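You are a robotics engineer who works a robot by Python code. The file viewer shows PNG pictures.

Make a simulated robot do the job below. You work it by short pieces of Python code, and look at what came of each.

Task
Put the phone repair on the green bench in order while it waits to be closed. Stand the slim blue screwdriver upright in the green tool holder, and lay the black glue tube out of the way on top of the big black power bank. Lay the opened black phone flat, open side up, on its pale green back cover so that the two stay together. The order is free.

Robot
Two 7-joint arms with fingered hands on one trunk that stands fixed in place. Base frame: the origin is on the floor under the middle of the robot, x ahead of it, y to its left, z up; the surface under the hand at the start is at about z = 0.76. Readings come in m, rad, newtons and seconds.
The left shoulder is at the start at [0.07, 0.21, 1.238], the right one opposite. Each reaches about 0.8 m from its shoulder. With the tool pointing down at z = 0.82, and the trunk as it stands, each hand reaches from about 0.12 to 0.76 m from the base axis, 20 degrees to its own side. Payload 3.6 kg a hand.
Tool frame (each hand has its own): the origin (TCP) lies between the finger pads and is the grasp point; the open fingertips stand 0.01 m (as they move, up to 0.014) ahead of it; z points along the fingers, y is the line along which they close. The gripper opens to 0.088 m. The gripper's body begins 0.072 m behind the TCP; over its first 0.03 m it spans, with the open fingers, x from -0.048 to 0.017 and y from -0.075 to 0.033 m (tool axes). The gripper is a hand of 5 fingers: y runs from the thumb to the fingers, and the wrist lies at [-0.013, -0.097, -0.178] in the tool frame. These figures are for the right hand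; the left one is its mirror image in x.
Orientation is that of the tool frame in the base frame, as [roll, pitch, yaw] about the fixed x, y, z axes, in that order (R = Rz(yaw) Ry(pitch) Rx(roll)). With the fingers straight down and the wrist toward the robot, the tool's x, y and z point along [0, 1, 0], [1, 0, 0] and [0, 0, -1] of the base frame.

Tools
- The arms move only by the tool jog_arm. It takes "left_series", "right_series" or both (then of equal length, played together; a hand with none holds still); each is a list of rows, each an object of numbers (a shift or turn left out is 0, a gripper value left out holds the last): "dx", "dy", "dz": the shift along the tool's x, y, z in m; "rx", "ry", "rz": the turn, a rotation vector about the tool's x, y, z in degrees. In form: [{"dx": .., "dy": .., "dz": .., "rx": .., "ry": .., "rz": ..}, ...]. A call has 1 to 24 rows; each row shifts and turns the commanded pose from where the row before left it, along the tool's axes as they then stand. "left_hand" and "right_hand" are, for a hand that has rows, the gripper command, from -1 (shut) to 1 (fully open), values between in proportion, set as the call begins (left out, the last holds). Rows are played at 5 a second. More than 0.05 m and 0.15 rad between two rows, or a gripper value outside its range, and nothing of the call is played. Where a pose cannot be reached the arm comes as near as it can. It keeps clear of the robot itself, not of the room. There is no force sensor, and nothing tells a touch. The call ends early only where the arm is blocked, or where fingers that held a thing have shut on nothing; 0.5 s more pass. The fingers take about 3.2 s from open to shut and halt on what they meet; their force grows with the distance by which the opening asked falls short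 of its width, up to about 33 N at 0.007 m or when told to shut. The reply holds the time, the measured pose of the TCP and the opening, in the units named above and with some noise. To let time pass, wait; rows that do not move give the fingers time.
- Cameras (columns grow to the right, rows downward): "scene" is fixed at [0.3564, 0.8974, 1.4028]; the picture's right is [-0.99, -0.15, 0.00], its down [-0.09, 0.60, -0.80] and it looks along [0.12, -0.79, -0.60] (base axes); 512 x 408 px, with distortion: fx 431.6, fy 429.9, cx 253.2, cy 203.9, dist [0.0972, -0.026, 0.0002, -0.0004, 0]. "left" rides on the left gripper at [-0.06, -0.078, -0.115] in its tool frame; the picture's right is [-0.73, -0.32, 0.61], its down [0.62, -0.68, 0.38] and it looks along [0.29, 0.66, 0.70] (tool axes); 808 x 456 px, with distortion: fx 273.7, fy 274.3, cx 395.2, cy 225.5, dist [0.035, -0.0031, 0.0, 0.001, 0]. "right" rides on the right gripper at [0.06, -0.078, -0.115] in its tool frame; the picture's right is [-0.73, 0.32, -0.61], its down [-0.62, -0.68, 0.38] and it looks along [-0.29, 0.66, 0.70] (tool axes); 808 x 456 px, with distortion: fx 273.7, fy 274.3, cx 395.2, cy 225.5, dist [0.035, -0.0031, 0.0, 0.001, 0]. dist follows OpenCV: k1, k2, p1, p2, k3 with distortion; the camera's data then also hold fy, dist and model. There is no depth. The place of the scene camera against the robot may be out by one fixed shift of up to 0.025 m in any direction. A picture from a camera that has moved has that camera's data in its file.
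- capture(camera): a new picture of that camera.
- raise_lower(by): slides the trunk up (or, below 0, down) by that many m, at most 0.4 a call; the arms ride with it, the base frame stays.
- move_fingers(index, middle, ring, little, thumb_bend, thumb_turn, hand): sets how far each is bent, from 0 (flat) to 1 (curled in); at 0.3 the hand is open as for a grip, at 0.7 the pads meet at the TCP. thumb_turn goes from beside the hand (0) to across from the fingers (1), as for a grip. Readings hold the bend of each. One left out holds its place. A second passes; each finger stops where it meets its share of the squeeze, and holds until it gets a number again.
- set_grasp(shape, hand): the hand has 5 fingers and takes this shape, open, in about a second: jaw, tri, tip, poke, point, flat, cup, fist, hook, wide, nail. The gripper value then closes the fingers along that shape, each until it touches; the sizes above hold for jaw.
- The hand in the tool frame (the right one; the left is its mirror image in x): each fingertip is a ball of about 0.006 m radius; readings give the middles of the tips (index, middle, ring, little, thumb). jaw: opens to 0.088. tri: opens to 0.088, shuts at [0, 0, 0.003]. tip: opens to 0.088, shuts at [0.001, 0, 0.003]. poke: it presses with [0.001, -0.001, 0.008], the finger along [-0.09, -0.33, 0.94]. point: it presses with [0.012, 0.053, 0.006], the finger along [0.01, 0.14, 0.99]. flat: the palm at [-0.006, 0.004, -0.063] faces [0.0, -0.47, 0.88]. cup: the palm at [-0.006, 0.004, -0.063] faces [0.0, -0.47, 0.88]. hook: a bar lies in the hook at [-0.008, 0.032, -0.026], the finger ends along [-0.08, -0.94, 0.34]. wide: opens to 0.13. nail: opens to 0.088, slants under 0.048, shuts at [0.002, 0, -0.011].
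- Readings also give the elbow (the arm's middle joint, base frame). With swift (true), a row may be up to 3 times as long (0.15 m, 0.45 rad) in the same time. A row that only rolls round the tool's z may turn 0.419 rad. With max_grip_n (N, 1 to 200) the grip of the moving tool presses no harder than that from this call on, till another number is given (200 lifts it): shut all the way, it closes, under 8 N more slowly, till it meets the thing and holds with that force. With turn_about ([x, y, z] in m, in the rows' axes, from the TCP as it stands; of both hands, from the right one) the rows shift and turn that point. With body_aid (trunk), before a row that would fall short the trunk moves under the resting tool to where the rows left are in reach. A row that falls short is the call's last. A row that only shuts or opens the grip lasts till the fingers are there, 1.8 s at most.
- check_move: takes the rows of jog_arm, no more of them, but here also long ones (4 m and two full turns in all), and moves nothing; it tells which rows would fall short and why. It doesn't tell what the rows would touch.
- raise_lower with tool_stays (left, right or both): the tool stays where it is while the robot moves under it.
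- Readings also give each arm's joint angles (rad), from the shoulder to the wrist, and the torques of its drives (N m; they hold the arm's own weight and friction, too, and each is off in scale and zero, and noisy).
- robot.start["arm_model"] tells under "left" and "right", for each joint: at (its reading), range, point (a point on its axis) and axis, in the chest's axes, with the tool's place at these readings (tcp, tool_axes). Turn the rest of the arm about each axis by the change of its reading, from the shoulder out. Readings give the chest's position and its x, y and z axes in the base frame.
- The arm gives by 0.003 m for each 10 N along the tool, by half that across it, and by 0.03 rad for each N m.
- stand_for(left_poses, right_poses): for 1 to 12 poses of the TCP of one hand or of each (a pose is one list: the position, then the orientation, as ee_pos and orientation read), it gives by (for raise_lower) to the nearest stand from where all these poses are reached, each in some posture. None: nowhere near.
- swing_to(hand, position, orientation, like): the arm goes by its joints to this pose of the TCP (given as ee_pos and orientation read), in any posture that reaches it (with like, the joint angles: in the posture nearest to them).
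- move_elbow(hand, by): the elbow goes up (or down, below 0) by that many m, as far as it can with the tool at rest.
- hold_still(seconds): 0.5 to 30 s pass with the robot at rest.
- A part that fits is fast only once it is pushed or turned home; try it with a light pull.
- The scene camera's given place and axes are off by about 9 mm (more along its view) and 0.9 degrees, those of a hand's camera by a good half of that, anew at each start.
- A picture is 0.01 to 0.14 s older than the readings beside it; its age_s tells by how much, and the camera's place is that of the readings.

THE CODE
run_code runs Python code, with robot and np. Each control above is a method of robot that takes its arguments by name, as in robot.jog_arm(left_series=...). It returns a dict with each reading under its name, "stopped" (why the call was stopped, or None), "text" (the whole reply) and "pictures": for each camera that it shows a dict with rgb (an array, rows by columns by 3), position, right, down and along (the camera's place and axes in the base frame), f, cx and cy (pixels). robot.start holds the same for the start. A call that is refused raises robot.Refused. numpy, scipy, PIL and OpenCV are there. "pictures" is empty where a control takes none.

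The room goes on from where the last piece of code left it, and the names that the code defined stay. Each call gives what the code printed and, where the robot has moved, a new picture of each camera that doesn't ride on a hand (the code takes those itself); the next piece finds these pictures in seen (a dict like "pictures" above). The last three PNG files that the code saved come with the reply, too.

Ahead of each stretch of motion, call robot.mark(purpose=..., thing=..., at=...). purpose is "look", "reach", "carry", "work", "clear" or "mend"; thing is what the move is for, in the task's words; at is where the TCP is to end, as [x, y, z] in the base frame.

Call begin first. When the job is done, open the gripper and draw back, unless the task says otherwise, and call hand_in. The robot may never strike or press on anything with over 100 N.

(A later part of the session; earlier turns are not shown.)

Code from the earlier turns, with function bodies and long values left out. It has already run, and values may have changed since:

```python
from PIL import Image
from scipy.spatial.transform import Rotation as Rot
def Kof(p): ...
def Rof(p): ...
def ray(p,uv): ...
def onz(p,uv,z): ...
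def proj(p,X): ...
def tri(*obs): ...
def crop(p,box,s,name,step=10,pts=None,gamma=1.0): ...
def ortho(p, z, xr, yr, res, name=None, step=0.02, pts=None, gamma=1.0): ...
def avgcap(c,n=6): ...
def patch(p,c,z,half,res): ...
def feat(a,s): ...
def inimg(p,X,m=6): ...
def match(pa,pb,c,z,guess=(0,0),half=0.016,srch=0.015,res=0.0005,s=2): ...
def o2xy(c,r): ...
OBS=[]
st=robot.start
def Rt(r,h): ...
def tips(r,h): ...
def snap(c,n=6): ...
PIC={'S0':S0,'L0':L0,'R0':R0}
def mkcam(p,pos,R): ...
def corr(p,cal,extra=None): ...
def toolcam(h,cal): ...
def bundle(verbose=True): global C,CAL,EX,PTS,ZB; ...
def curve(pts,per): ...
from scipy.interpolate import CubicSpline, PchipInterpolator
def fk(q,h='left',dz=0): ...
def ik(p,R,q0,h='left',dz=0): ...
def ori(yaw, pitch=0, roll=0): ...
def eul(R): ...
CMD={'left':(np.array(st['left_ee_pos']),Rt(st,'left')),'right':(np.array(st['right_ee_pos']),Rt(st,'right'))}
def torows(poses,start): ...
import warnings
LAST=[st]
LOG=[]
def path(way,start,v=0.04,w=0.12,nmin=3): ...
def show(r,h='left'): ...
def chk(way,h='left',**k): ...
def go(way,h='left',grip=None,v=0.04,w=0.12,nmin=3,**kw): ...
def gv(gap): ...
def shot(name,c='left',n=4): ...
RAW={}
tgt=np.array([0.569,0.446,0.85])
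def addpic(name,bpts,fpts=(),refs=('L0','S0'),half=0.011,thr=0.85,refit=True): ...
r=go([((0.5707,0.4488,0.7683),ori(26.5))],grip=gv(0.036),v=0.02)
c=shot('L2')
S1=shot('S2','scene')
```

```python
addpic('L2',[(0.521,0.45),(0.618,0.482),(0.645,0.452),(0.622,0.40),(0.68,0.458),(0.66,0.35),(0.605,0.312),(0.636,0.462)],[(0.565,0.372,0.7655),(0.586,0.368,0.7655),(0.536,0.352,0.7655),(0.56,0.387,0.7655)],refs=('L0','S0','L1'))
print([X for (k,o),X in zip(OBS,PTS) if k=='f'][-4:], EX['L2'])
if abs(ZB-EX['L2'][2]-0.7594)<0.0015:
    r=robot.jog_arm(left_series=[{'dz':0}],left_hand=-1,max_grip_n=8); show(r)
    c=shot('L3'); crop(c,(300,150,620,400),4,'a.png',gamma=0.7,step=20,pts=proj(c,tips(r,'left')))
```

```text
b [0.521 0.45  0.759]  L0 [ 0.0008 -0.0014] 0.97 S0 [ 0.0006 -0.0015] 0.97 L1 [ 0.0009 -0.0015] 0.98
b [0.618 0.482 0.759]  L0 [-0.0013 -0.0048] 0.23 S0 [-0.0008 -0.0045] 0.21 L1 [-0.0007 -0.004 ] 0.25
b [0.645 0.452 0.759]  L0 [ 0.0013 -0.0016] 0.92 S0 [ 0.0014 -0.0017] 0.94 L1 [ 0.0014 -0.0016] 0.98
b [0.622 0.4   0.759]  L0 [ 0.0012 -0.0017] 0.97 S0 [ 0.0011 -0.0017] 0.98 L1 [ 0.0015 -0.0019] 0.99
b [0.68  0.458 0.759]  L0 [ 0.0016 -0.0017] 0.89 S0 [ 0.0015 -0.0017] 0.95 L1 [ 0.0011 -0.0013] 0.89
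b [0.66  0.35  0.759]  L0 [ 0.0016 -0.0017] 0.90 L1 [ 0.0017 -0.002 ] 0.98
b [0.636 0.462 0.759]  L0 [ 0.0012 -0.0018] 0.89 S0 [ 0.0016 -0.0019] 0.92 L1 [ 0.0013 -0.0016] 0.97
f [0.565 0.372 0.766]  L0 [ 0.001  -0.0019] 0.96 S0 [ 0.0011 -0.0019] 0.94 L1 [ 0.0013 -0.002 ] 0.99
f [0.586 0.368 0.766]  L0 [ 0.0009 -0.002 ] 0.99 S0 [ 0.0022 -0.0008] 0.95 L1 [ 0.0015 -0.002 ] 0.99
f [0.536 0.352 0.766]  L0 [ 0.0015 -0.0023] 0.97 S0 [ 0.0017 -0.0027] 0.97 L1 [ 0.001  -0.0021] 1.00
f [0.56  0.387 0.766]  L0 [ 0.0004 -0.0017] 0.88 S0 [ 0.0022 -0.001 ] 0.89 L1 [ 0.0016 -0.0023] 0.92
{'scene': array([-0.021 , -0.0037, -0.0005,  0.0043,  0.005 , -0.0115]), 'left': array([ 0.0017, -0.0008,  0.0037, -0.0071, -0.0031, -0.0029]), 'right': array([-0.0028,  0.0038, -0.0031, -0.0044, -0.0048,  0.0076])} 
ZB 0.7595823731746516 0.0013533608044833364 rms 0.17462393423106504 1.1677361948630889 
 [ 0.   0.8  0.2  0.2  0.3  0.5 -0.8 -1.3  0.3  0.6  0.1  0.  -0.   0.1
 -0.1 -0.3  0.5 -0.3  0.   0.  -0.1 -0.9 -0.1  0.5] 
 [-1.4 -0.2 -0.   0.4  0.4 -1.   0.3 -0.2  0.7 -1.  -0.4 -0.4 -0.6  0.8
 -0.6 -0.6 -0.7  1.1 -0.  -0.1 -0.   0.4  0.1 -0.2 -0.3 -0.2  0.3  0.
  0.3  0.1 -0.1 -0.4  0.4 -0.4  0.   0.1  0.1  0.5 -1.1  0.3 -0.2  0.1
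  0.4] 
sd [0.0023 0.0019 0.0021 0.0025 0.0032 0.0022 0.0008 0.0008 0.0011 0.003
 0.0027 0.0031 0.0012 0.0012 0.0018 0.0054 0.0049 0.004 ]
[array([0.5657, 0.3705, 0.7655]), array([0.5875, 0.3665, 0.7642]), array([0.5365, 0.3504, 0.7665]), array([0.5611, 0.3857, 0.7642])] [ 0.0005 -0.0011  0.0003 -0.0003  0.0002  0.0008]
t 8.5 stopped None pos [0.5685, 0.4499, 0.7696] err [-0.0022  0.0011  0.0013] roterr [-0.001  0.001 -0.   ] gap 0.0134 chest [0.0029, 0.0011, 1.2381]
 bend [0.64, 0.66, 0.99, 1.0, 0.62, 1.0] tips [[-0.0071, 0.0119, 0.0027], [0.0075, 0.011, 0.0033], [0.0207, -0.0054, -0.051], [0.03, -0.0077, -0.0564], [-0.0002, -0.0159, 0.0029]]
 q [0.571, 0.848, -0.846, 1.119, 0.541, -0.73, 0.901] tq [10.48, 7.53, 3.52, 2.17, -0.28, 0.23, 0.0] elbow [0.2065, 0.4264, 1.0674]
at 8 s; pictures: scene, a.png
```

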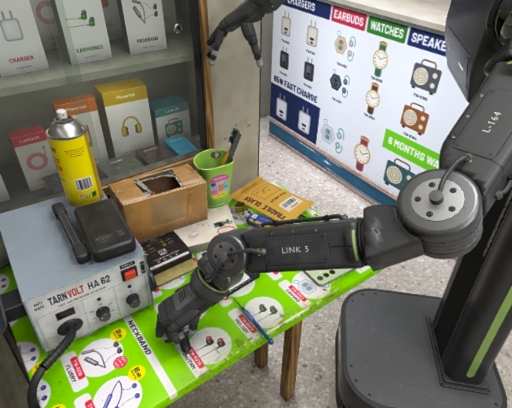

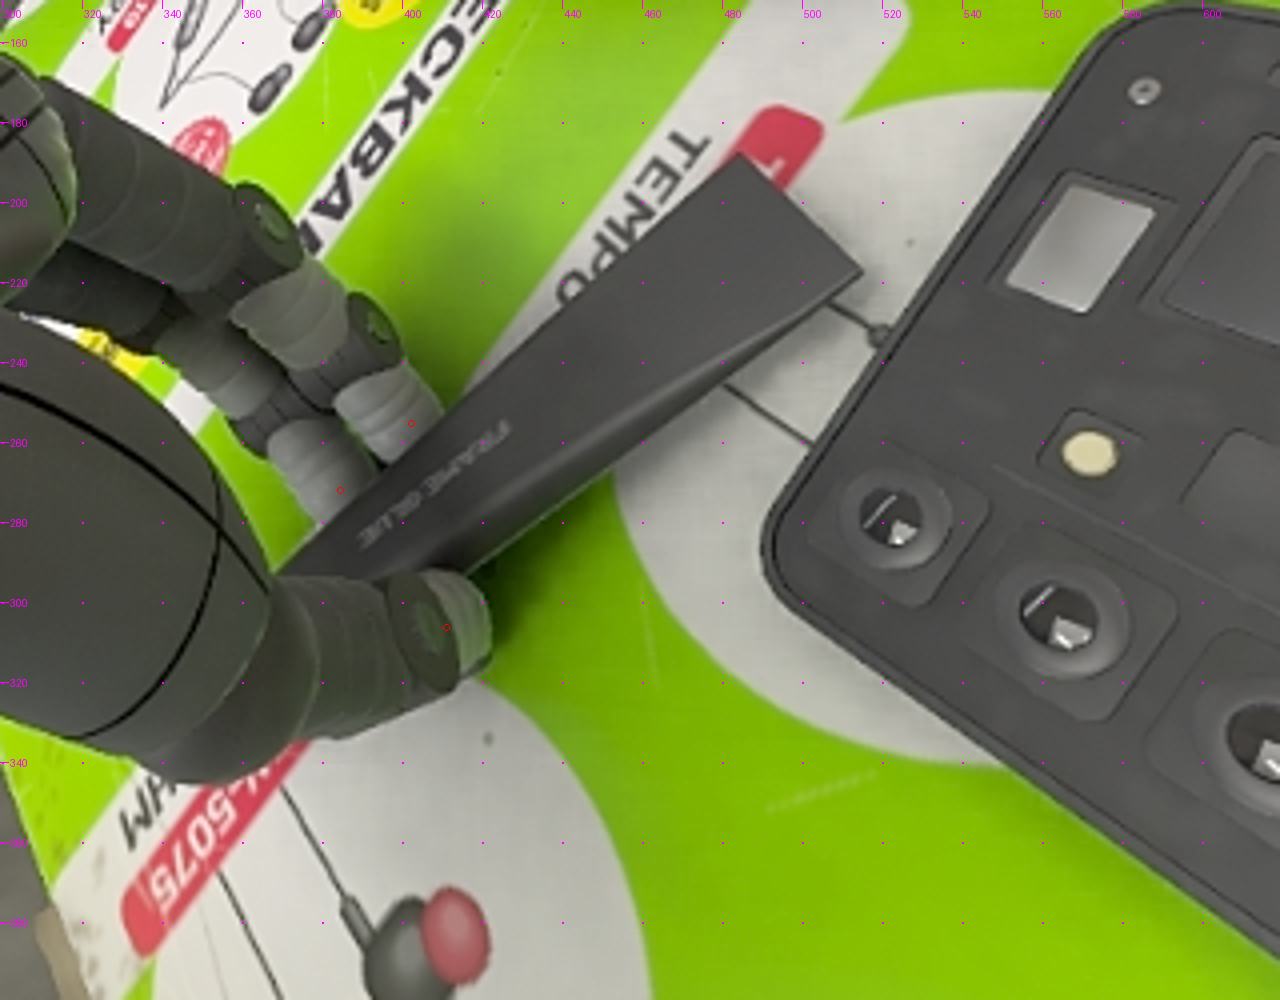

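```python
p0=CMD['left'][0]
way=[(p0+[0,0,0.03],ori(26.5)),((0.578,0.443,0.90),ori(29)),((0.63,0.412,0.962),ori(33)),((0.719,0.361,0.958),ori(38))]
out,rows=path(way,CMD['left'],v=0.024)
t=robot.check_move(left_series=torows(out[::2]+[out[-1],((0.719,0.361,0.932),ori(38))],CMD['left']))
print(len(rows),{k:v for k,v in t.items() if k!='pictures'})
print(np.array([o[0] for o in out]))
```

```text
16 {'stopped': None, 'text': 'every row is in reach\nleft fingertips at the last pose, as now bent (base frame): [[0.731, 0.363, 0.93], [0.722, 0.373, 0.93], [0.7, 0.374, 0.984], [0.693, 0.38, 0.989], [0.705, 0.351, 0.93]]', 'every row is in reach': '', 'left fingertips at the last pose, as now bent (base frame)': [[0.731, 0.363, 0.93], [0.722, 0.373, 0.93], [0.7, 0.374, 0.984], [0.693, 0.38, 0.989], [0.705, 0.351, 0.93]]}
[[0.5707 0.4488 0.7761]
 [0.5707 0.4488 0.7917]
 [0.5709 0.4486 0.8155]
 [0.572  0.4478 0.8401]
 [0.5737 0.4463 0.8643]
 [0.5762 0.4444 0.8869]
 [0.5798 0.4418 0.9074]
 [0.5904 0.4353 0.9296]
 [0.6065 0.4258 0.9496]
 [0.6243 0.4153 0.9611]
 [0.6414 0.4053 0.962 ]
 [0.6601 0.3945 0.9618]
 [0.6805 0.3829 0.9611]
 [0.6992 0.3722 0.9599]
 [0.7123 0.3648 0.9587]
 [0.719  0.361  0.958 ]]
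at 8 s; pictures: scene
```

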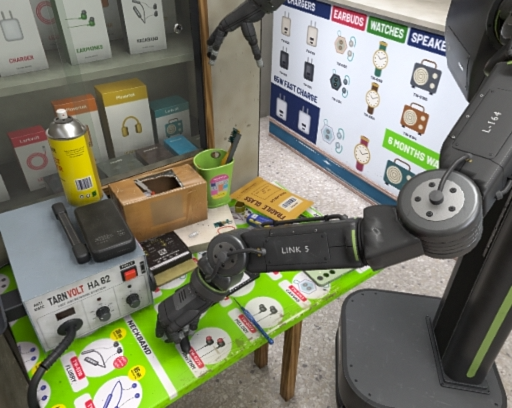

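```python
robot.mark(purpose='carry',thing='black glue tube',at=[0.718,0.361,0.934])
way=[(p0+[0,0,0.03],ori(26.5)),((0.577,0.444,0.91),ori(29)),((0.63,0.412,0.967),ori(33)),((0.719,0.361,0.956),ori(38))]
r=go(way,v=0.024)
c=shot('L4'); Image.fromarray((255*(c['rgb']/255.)**0.7).astype(np.uint8)).resize((1616,912),Image.LANCZOS).save('l.png')
ortho(c,0.924,(0.62,0.86),(0.22,0.48),0.0003,'b.png',0.02,gamma=0.6)
S1=shot('S3','scene'); crop(S1,(30,150,170,290),8,'c.png',gamma=0.6,pts=proj(S1,tips(LAST[0],'left')))
```

```text
t 13.4 stopped None pos [0.7163, 0.3627, 0.9582] err [-0.0027  0.0017  0.0022] roterr [-0.002 -0.005  0.001] gap 0.0134 chest [0.0043, 0.0014, 1.2373]
 bend [0.64, 0.66, 1.0, 1.0, 0.62, 1.0] tips [[-0.0071, 0.0119, 0.0027], [0.0075, 0.011, 0.0033], [0.0209, -0.0056, -0.0551], [0.0312, -0.0058, -0.0594], [-0.0002, -0.0159, 0.0029]]
 q [1.141, 0.469, -0.845, 0.775, 0.449, -1.189, 0.892] tq [16.61, 2.87, 2.82, 3.88, -0.44, 0.26, 0.06] elbow [0.3328, 0.3302, 1.1391]
at 13 s; pictures: scene, l.png, b.png, c.png
```

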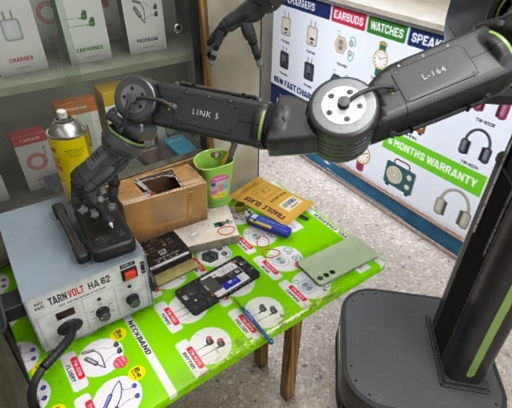

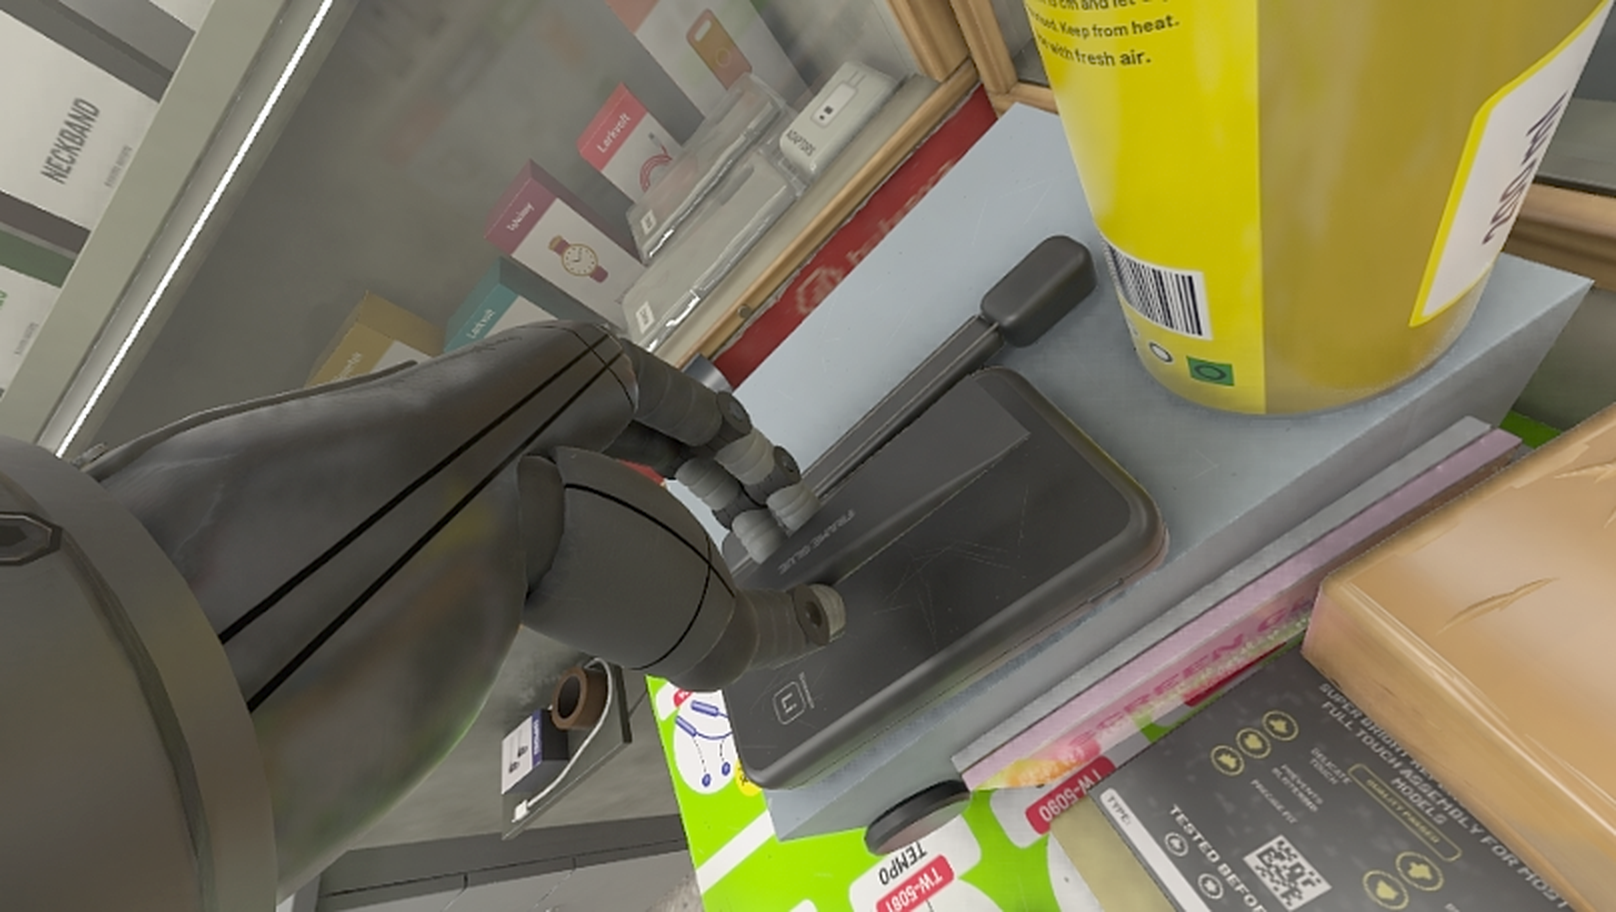

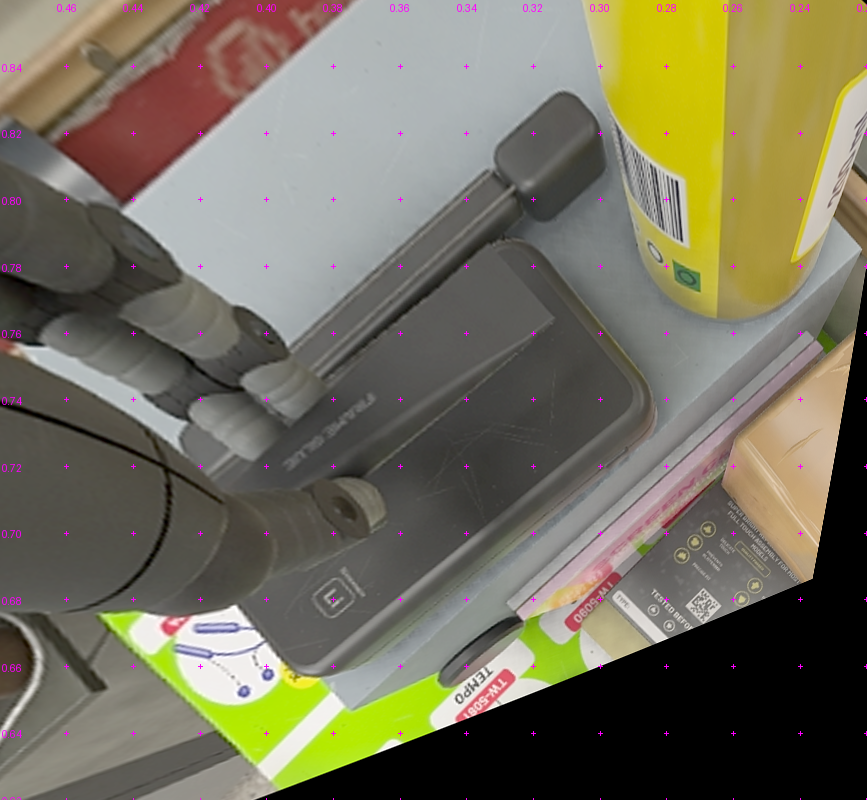

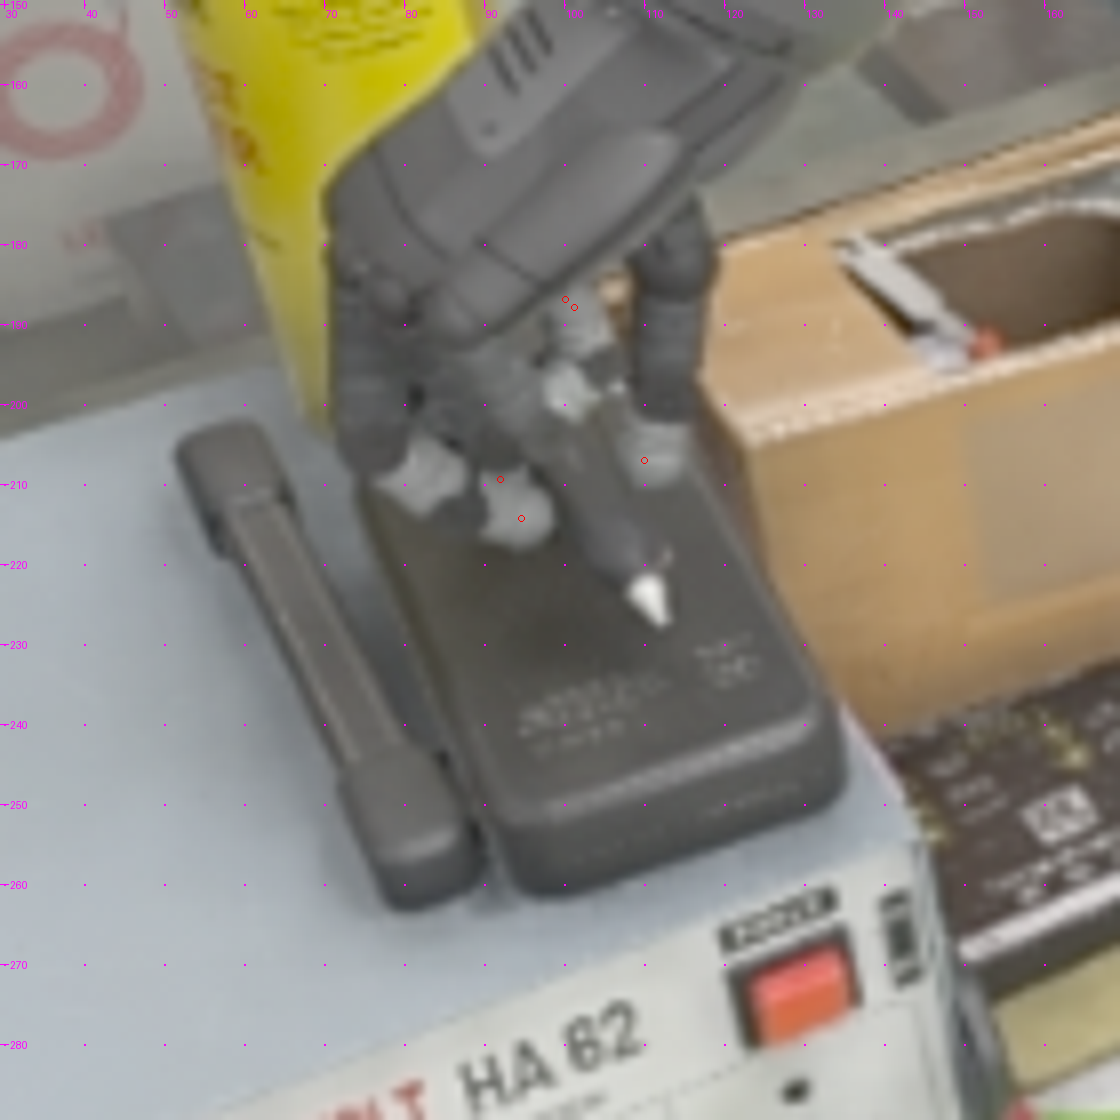

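```python
X,e=tri((c,(396.5,350.5)),(C['S0'],(120.5,232)),(C['L0'],(440,143))); print(X,e)
print(tri((c,(605,185.5)),(C['S0'],(93.6,193)),(C['L0'],(461.3,82))))
r=go([((0.723,0.3625,0.9318),ori(38))],v=0.008)
c=shot('L5'); crop(c,(300,150,620,400),4,'a.png',gamma=0.6,step=20,pts=proj(c,tips(r,'left')))
S1=shot('S4','scene'); crop(S1,(30,150,170,290),8,'c.png',gamma=0.6,pts=proj(S1,tips(LAST[0],'left')))
```

```text
[0.6811 0.3779 0.924 ] [0.0004, 0.0003, 0.0002]
(array([0.7782, 0.2739, 0.9204]), [0.0007, 0.0005, 0.0003])
t 14.7 stopped None pos [0.7222, 0.3635, 0.9341] err [-0.0008  0.001   0.0023] roterr [-0.002 -0.005  0.001] gap 0.0134 chest [0.004, 0.0012, 1.2373]
 bend [0.64, 0.66, 1.0, 1.0, 0.62, 1.0] tips [[-0.0071, 0.0119, 0.0027], [0.0075, 0.011, 0.0033], [0.0209, -0.0056, -0.0551], [0.0312, -0.0058, -0.0594], [-0.0002, -0.0159, 0.0029]]
 q [1.147, 0.417, -0.846, 0.639, 0.438, -1.093, 0.871] tq [17.06, 1.72, 2.04, 3.45, -0.43, 0.35, -0.05] elbow [0.341, 0.3136, 1.1371]
at 15 s; pictures: scene, a.png, c.png
```

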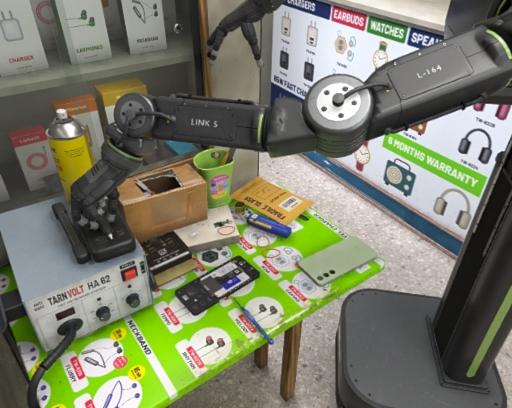

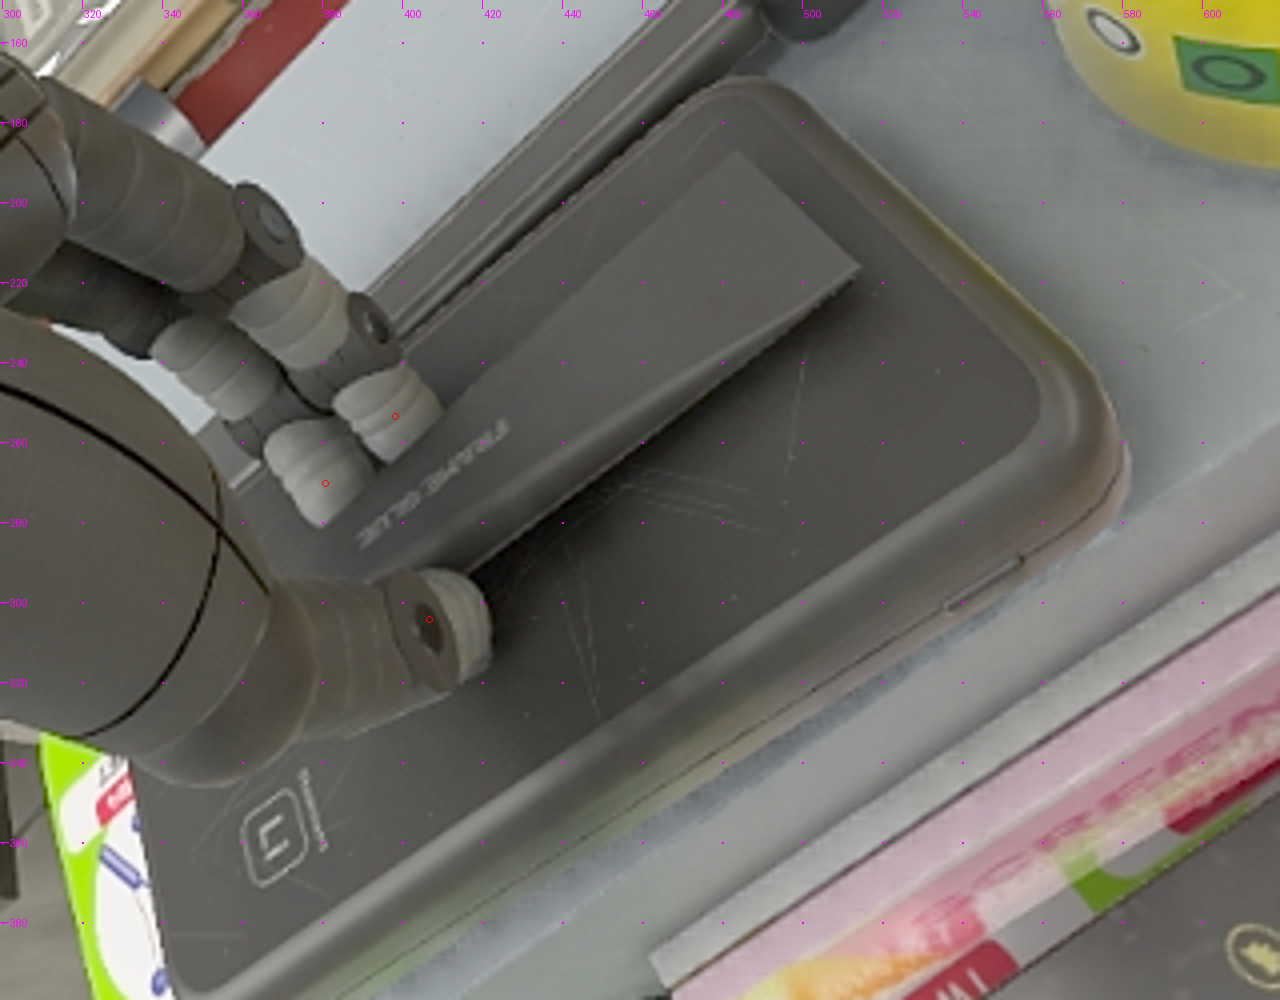

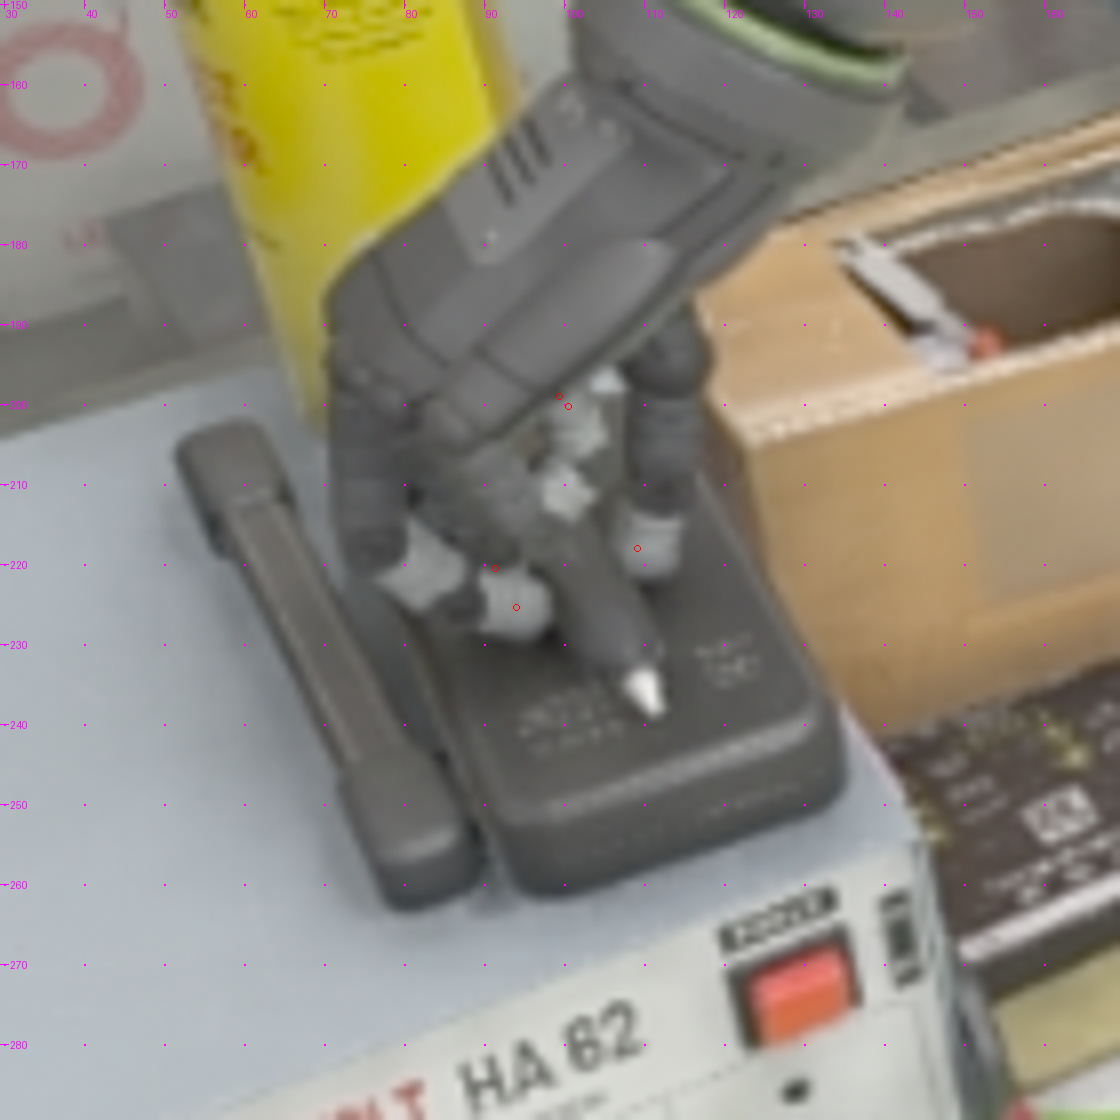

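```python
s,l=C['S0'],C['L0']
A,e=tri((s,(233.2,297.3)),(l,(539.2,237))); B,e2=tri((s,(270.3,341)),(l,(528.7,302.7))); print(A,e,B,e2,np.linalg.norm(A-B))
d=(B-A)/np.linalg.norm(B-A); print(np.degrees(np.arctan2(d[1],d[0]))-90); G=A+0.094*d; print(G)
robot.mark(purpose='clear',thing='black glue tube',at=[0.715,0.365,0.965])
r=robot.jog_arm(left_series=[{'dz':0}],left_hand=gv(0.034)); show(r)
c=shot('L6'); crop(c,(300,150,620,400),4,'a.png',gamma=0.6,step=20)
```

```text
[0.4943 0.3537 0.766 ] [0.0003, 0.0003] [0.4123 0.4363 0.763 ] [0.0, 0.0] 0.11645265819889643
44.79056371497265
[0.4281 0.4204 0.7636]
t 16.6 stopped None pos [0.7226, 0.3633, 0.9338] err [-0.0004  0.0008  0.002 ] roterr [-0.002 -0.005  0.001] gap 0.0356 chest [0.0042, 0.0013, 1.2373]
 bend [0.54, 0.54, 0.95, 0.97, 0.54, 1.0] tips [[-0.0064, 0.0227, 0.003], [0.0079, 0.0237, 0.0032], [0.0206, -0.0063, -0.0472], [0.0312, -0.007, -0.0533], [-0.0002, -0.0243, 0.0017]]
 q [1.147, 0.415, -0.846, 0.639, 0.436, -1.093, 0.871] tq [16.71, 2.4, 2.15, 3.61, -0.32, 0.21, -0.03] elbow [0.3425, 0.3142, 1.1357]
at 17 s; pictures: scene, a.png
```

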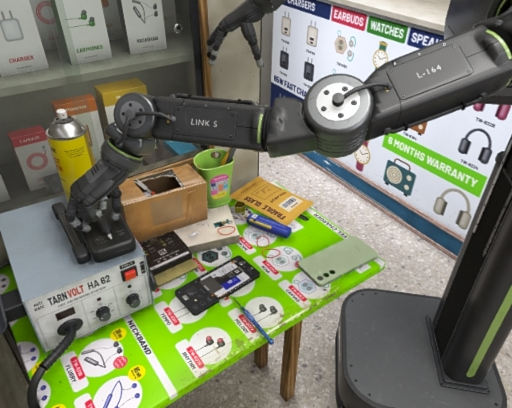

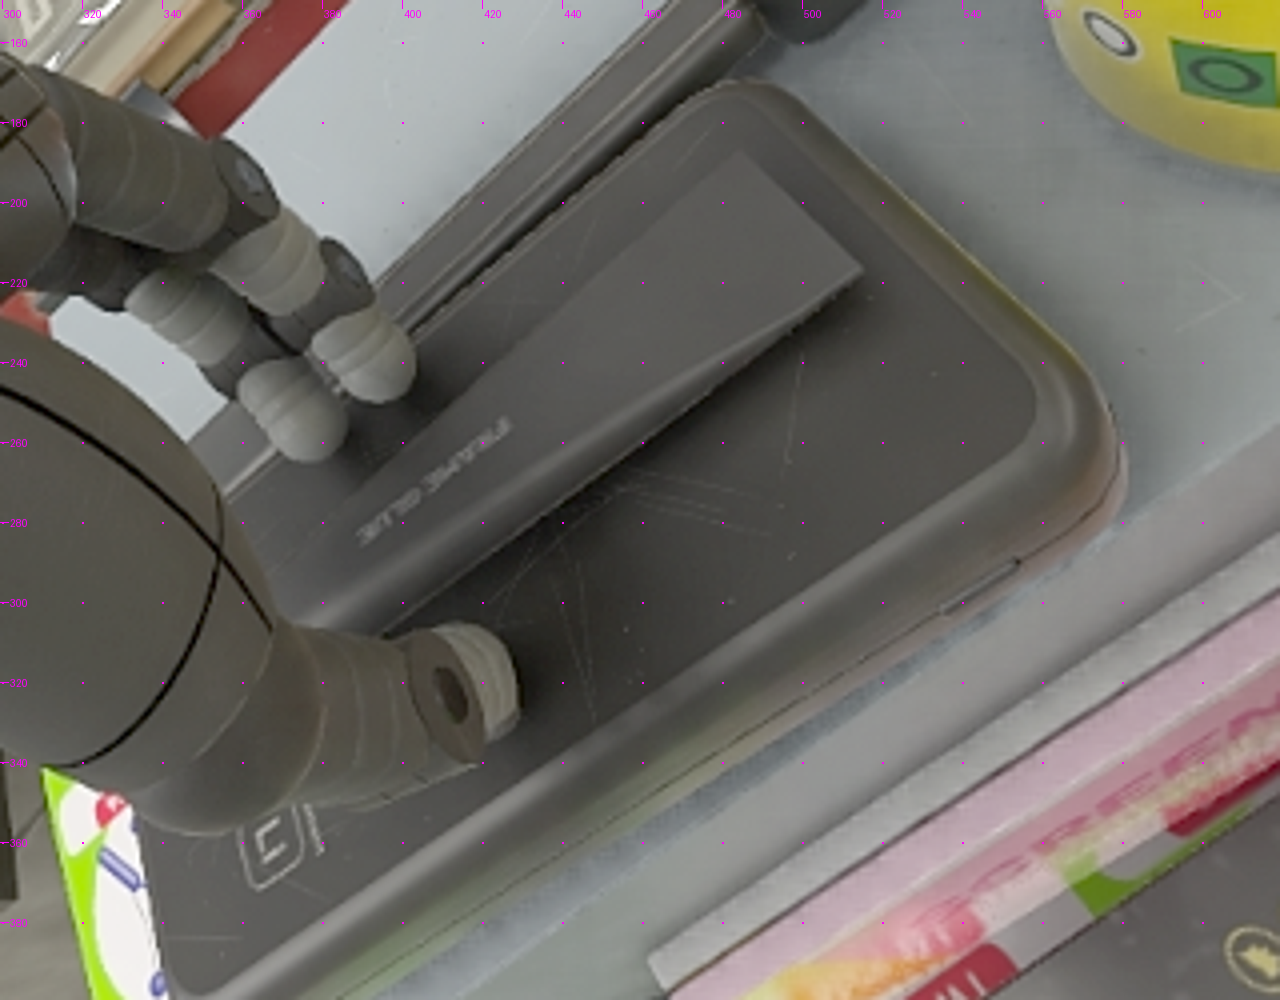

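```python
way=[((0.718,0.364,0.958),ori(38)),((0.66,0.385,0.968),ori(39)),((0.56,0.408,0.925),ori(42)),((0.429,0.420,0.825),ori(44.8))]
out,rows=path(way,CMD['left'],v=0.032)
t=robot.check_move(left_series=rows); print(t['text']); print(np.array([o[0] for o in out]))
if t['text'].startswith('every'):
    robot.mark(purpose='reach',thing='slim blue screwdriver',at=[0.428,0.420,0.763])
    r=go(way,v=0.032)
    r=robot.set_grasp(shape='nail',hand='left'); show(r)
    c=shot('L7'); Image.fromarray((255*(c['rgb']/255.)**0.8).astype(np.uint8)).resize((1616,912),Image.LANCZOS).save('l.png')
    ortho(c,0.7635,(0.38,0.54),(0.32,0.48),0.00015,'b.png',0.01,gamma=0.8)
    S1=shot('S5','scene'); crop(S1,(30,150,170,290),8,'c.png',gamma=0.6)
```

```text
every row is in reach
left fingertips at the last pose, as now bent (base frame): [[0.449, 0.431, 0.823], [0.439, 0.443, 0.823], [0.408, 0.431, 0.873], [0.401, 0.437, 0.879], [0.411, 0.403, 0.824]]
[[0.7218 0.3628 0.9458]
 [0.7148 0.3651 0.9601]
 [0.6823 0.3775 0.9668]
 [0.6479 0.3884 0.967 ]
 [0.6166 0.3968 0.9567]
 [0.5858 0.4037 0.94  ]
 [0.5563 0.4085 0.923 ]
 [0.5279 0.4122 0.9058]
 [0.5001 0.4154 0.8866]
 [0.4731 0.418  0.8655]
 [0.4507 0.4195 0.8459]
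 [0.4362 0.4199 0.8321]
 [0.429  0.42   0.825 ]]
t 20.5 stopped None pos [0.4268, 0.4213, 0.8265] err [-0.0022  0.0013  0.0015] roterr [-0.002 -0.003 -0.003] gap 0.0339 chest [0.0027, 0.0025, 1.238]
 bend [0.54, 0.55, 0.95, 0.97, 0.54, 1.0] tips [[-0.0064, 0.0227, 0.003], [0.0079, 0.0229, 0.0028], [0.0206, -0.0063, -0.0472], [0.0303, -0.0071, -0.0518], [-0.0002, -0.0243, 0.0017]]
 q [0.4, 1.283, -1.018, 1.918, 0.354, -1.147, 1.751] tq [7.0, 9.0, 4.39, 1.98, -0.54, -0.04, -0.02] elbow [0.1279, 0.4972, 1.1422]
t 21.4 stopped None pos [0.4268, 0.4214, 0.8264] err [-0.0022  0.0014  0.0014] roterr [-0.    -0.004 -0.003] gap 0.0825 chest [0.0027, 0.0025, 1.238]
 bend [0.3, 0.92, 0.95, 0.97, 0.35, 0.98] tips [[-0.0012, 0.0503, 0.0027], [0.0069, -0.003, -0.0383], [0.0206, -0.0063, -0.0472], [0.0303, -0.0071, -0.0518], [-0.0002, -0.048, 0.0013]]
 q [0.4, 1.283, -1.018, 1.918, 0.354, -1.147, 1.751] tq [7.05, 9.74, 4.3, 2.21, -0.46, -0.13, -0.01] elbow [0.1279, 0.4972, 1.1422]
at 21 s; pictures: scene, l.png, b.png, c.png
```

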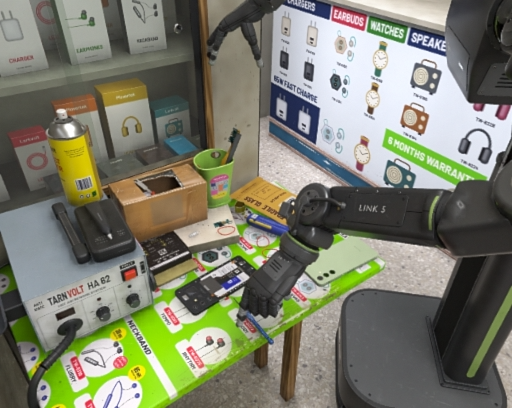

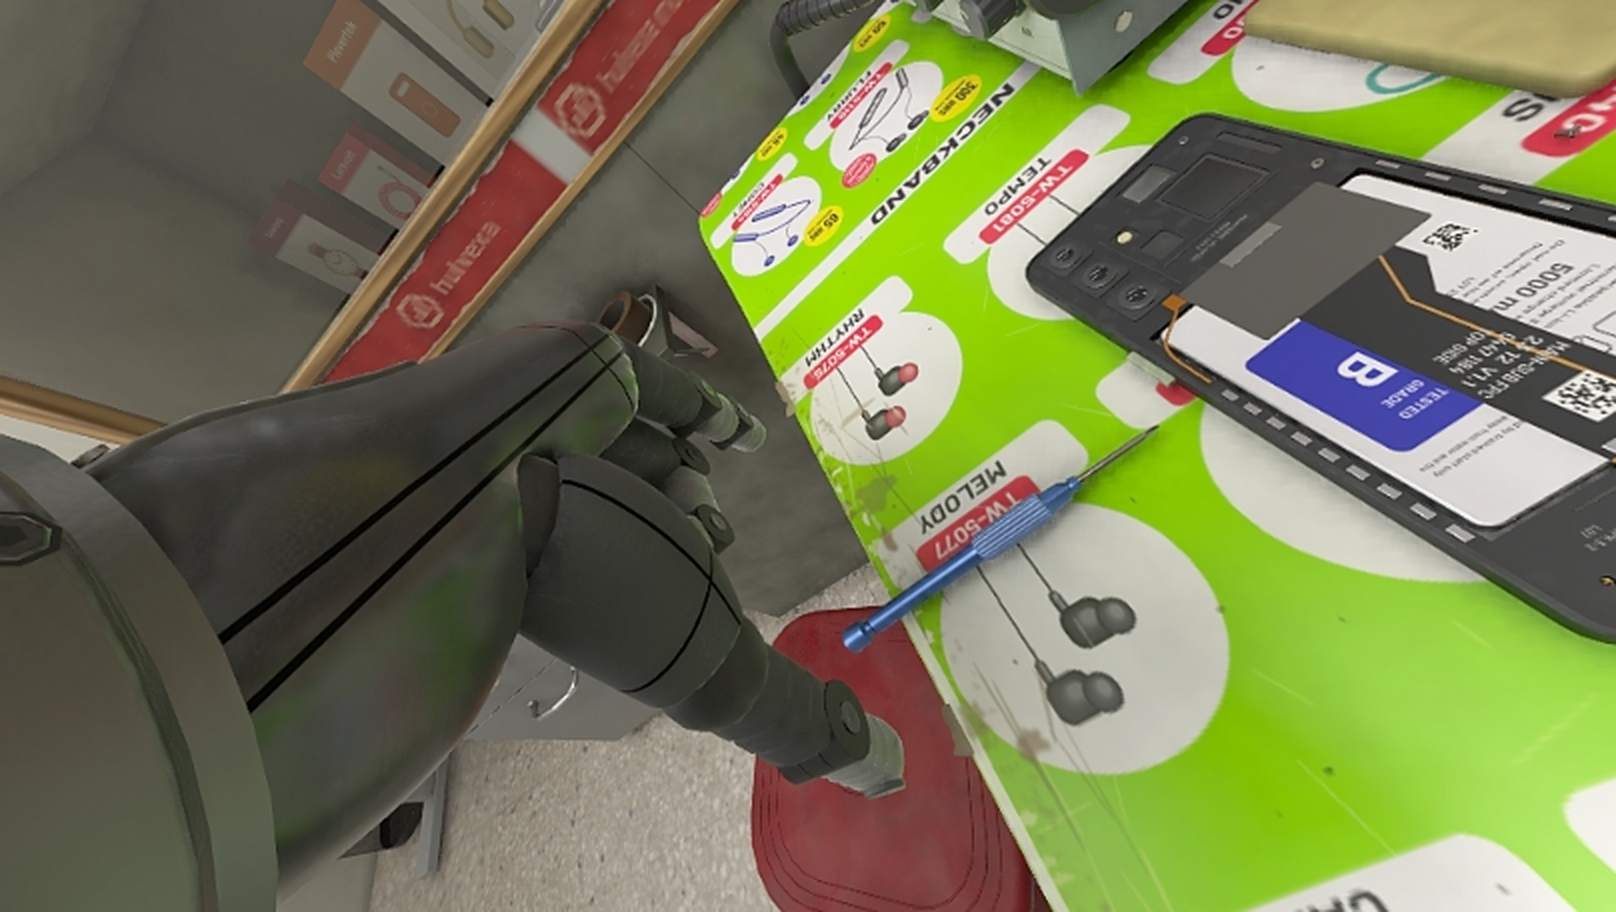

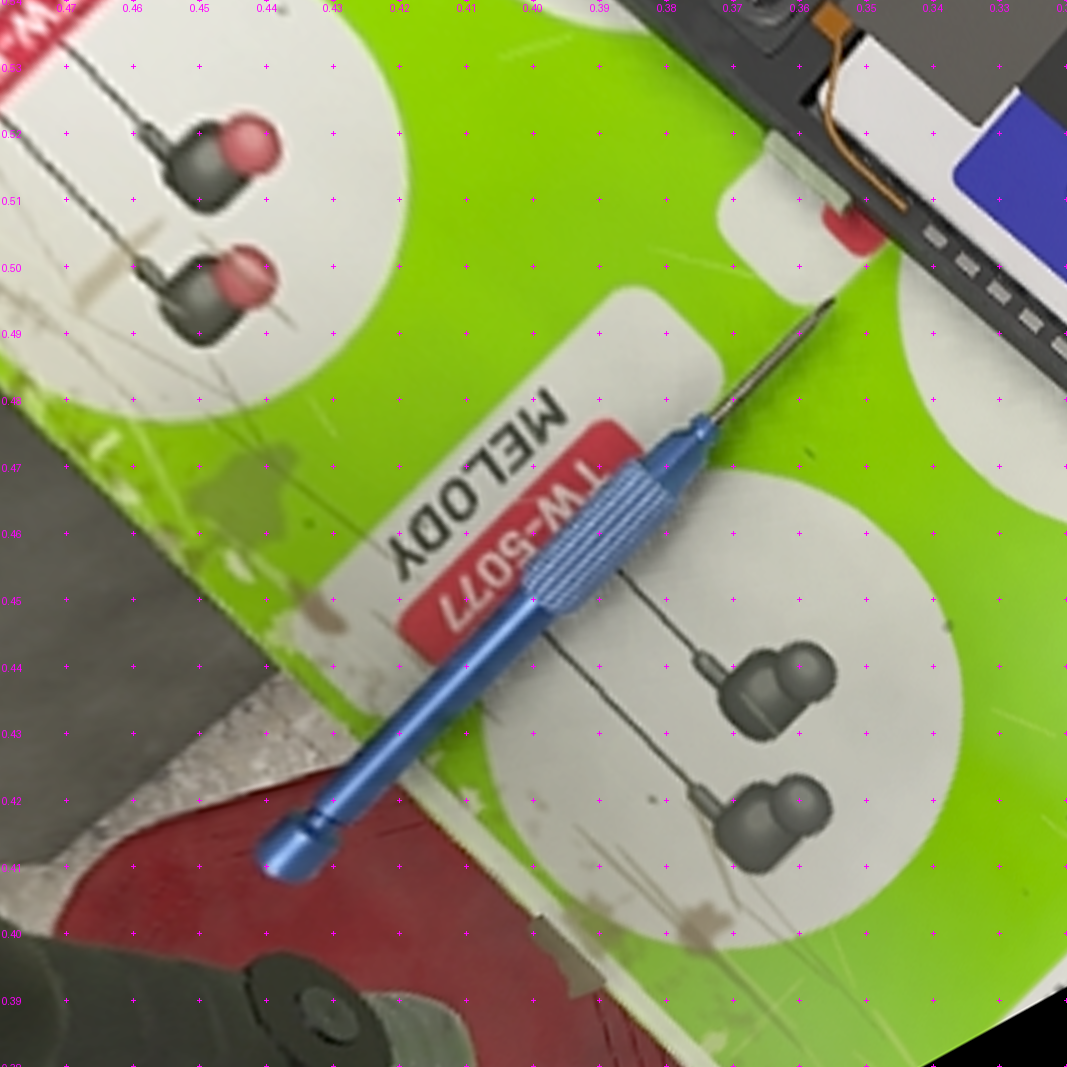

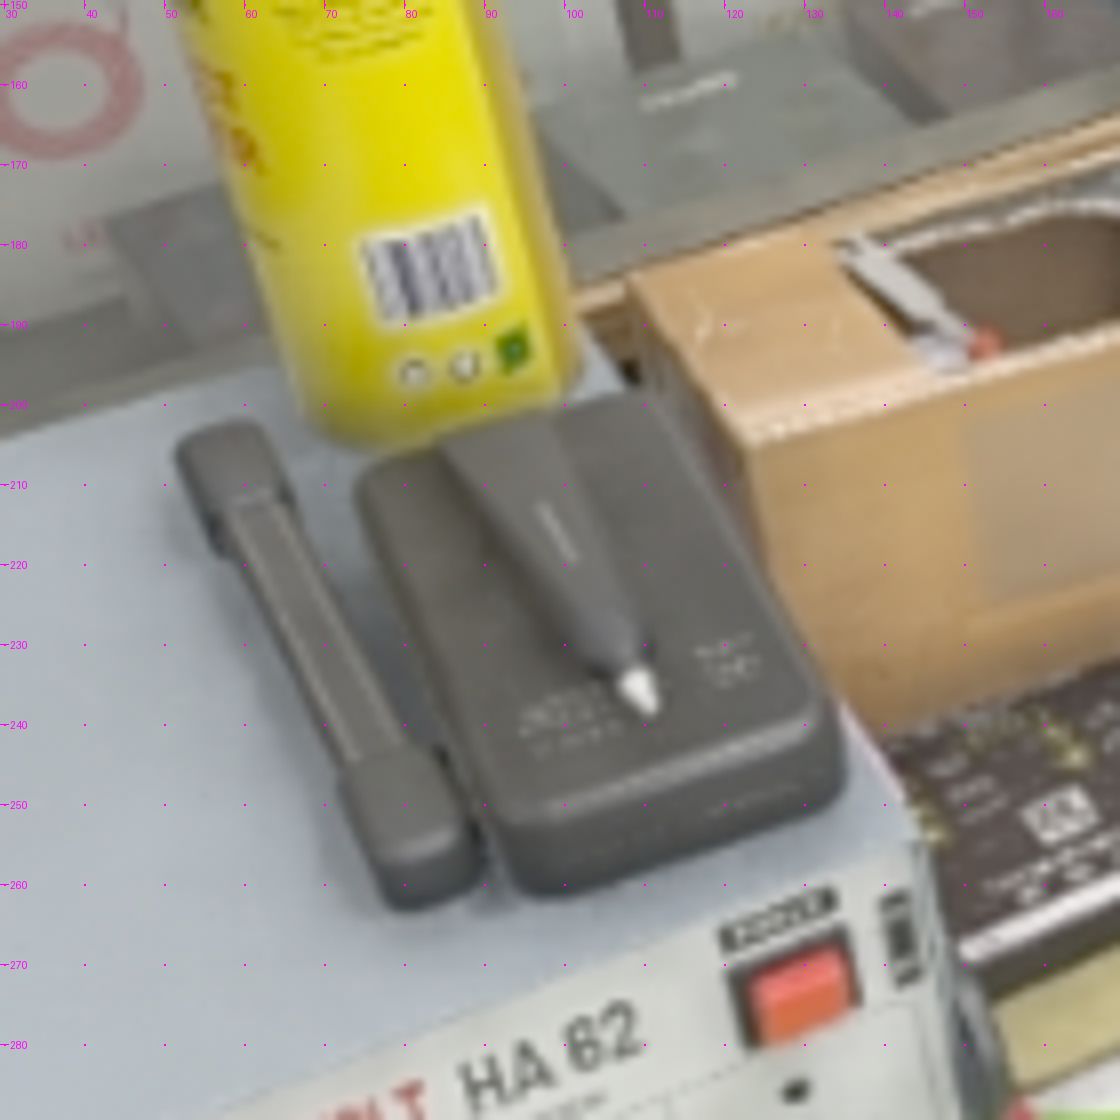

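```python
addpic('L7',[(0.521,0.45),(0.503,0.45),(0.618,0.482),(0.645,0.452),(0.62,0.525),(0.68,0.458),(0.438,0.364),(0.418,0.365),(0.47,0.41),(0.603,0.312),(0.572,0.29),(0.46,0.44)],[(0.565,0.372,0.7655),(0.536,0.352,0.7655),(0.566,0.318,0.7655),(0.51,0.314,0.7655),(0.48,0.297,0.7655)],refs=('L0','S0','L1'))
print([X for (k,o),X in zip(OBS,PTS) if k=='f'][-5:], EX)
c=C['L7']
crop(c,(410,190,600,335),7,'a.png',gamma=0.8)
ortho(c,ZB,(0.38,0.47),(0.37,0.46),0.0001,'b.png',0.01,gamma=0.8)
ortho(C['S0'],ZB,(0.38,0.47),(0.37,0.46),0.0001,'c.png',0.01,gamma=0.8)
```

```text
b [0.521 0.45  0.76 ]  L0 [0.0002 0.    ] 0.99 S0 [ 0.     -0.0001] 0.99 L1 [0.0003 0.    ] 0.99
b [0.503 0.45  0.76 ]  L0 [-0.0001  0.0001] 0.99 S0 [-0.0001 -0.    ] 0.99 L1 [-0.      0.0001] 0.99
b [0.618 0.482 0.76 ]  L0 [0.0009 0.0005] 0.96 S0 [0.0008 0.0002] 0.97 L1 [0.0008 0.0004] 0.99
b [0.645 0.452 0.76 ]  L0 [0.001  0.0004] 0.94 S0 [0.0011 0.0003] 0.96 L1 [0.0011 0.0003] 0.97
b [0.62  0.525 0.76 ]  L0 [0.0005 0.0005] 0.94 S0 [0.0007 0.0005] 0.97 L1 [0.0007 0.0005] 0.96
b [0.68  0.458 0.76 ]  L0 [0.0017 0.0003] 0.91 S0 [0.0016 0.0003] 0.95 L1 [0.0011 0.0006] 0.90
b [0.438 0.364 0.76 ]  L0 [-0.0004 -0.0004] 1.00 S0 [-0.0005 -0.0006] 0.99
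b [0.418 0.365 0.76 ]  L0 [-0.0007 -0.0004] 0.99 S0 [-0.0009 -0.0005] 0.99
b [0.47 0.41 0.76]  L0 [-0.0003 -0.    ] 0.97 S0 [-0.0001 -0.0004] 0.97
b [0.603 0.312 0.76 ]  L0 [ 0.001  -0.0004] 0.97 S0 [ 0.0011 -0.0007] 0.97 L1 [0.0011 0.0001] 0.97
b [0.572 0.29  0.76 ]  L0 [ 0.     -0.0002] 0.97 S0 [ 0.0007 -0.0006] 0.95
b [0.46 0.44 0.76]  L0 [-0.0003  0.0001] 0.97 S0 [-0.0004  0.    ] 0.95
f [0.565 0.372 0.766]  L0 [ 0.0003 -0.0002] 0.97 S0 [ 0.0002 -0.0003] 0.94 L1 [ 0.0004 -0.0002] 0.97
f [0.536 0.352 0.766]  L0 [ 0.0001 -0.0005] 0.99 S0 [ 0.0005 -0.0008] 0.98 L1 [-0.0004 -0.0002] 0.97
f [0.566 0.318 0.766]  L0 [ 0.0009 -0.0002] 0.98 S0 [ 0.0009 -0.0001] 0.87 L1 [ 0.0008 -0.    ] 0.98
f [0.51  0.314 0.766]  L0 [-0.     -0.0006] 0.98 S0 [ 0.     -0.0014] 0.97
f [0.48  0.297 0.766]  L0 [-0.0002 -0.001 ] 0.99 S0 [-0.0008 -0.001 ] 0.99
{'scene': array([-0.021 , -0.0033, -0.0007,  0.0048,  0.0049, -0.0115]), 'left': array([ 0.0015, -0.0007,  0.0034, -0.0065, -0.0022, -0.0039]), 'right': array([-0.0029,  0.0038, -0.0032, -0.0043, -0.0044,  0.0075])} 
ZB 0.7594660812559476 0.001247611609290953 rms 0.18516722581632244 1.2308440395395364 
 [ 0.1  0.8  0.2  0.1  0.4  0.4 -0.7 -1.4  0.2  0.6  0.1  0.  -0.1  0.1
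 -0.1 -0.3  0.5 -0.2  0.1  0.1 -0.1 -1.  -0.   0.3] 
 [-1.4 -0.2 -0.   0.4  0.4 -1.   0.3 -0.1  0.7 -0.9 -0.3 -0.6 -0.6  0.8
 -0.6 -0.6 -0.6  1.1 -0.1  0.   0.2  0.2  0.4 -0.3 -0.3 -0.2  0.3  0.1
  0.3  0.1 -0.1 -0.3  0.5 -0.4 -0.1  0.2  0.   0.7 -1.1  0.1 -0.1  0.1
  0.4 -0.4 -0.3  0.4 -0.1 -0.4  0.1] 
sd [0.0022 0.0017 0.002  0.0022 0.003  0.0021 0.0008 0.0008 0.0011 0.0026
 0.0024 0.0027 0.0012 0.0012 0.0018 0.0053 0.0048 0.0039]
[array([0.5654, 0.3717, 0.7655]), array([0.5357, 0.3516, 0.7663]), array([0.567 , 0.3176, 0.7649]), array([0.5097, 0.3135, 0.7663]), array([0.4796, 0.2965, 0.7662])] {'L0': array([ 0.    ,  0.0002,  0.0002,  0.0008, -0.0005, -0.0006]), 'R0': array([-0.0002,  0.0003,  0.0001,  0.0005,  0.0002, -0.0002]), 'L1': array([-0.0003,  0.0005, -0.0004, -0.0001,  0.0005,  0.0001]), 'L2': array([ 0.0007, -0.0011,  0.0001, -0.0003,  0.0003,  0.0008]), 'L7': array([-0.0004, -0.0003,  0.0004, -0.0002, -0.0008,  0.0003])}
at 21 s; pictures: a.png, b.png, c.png
```

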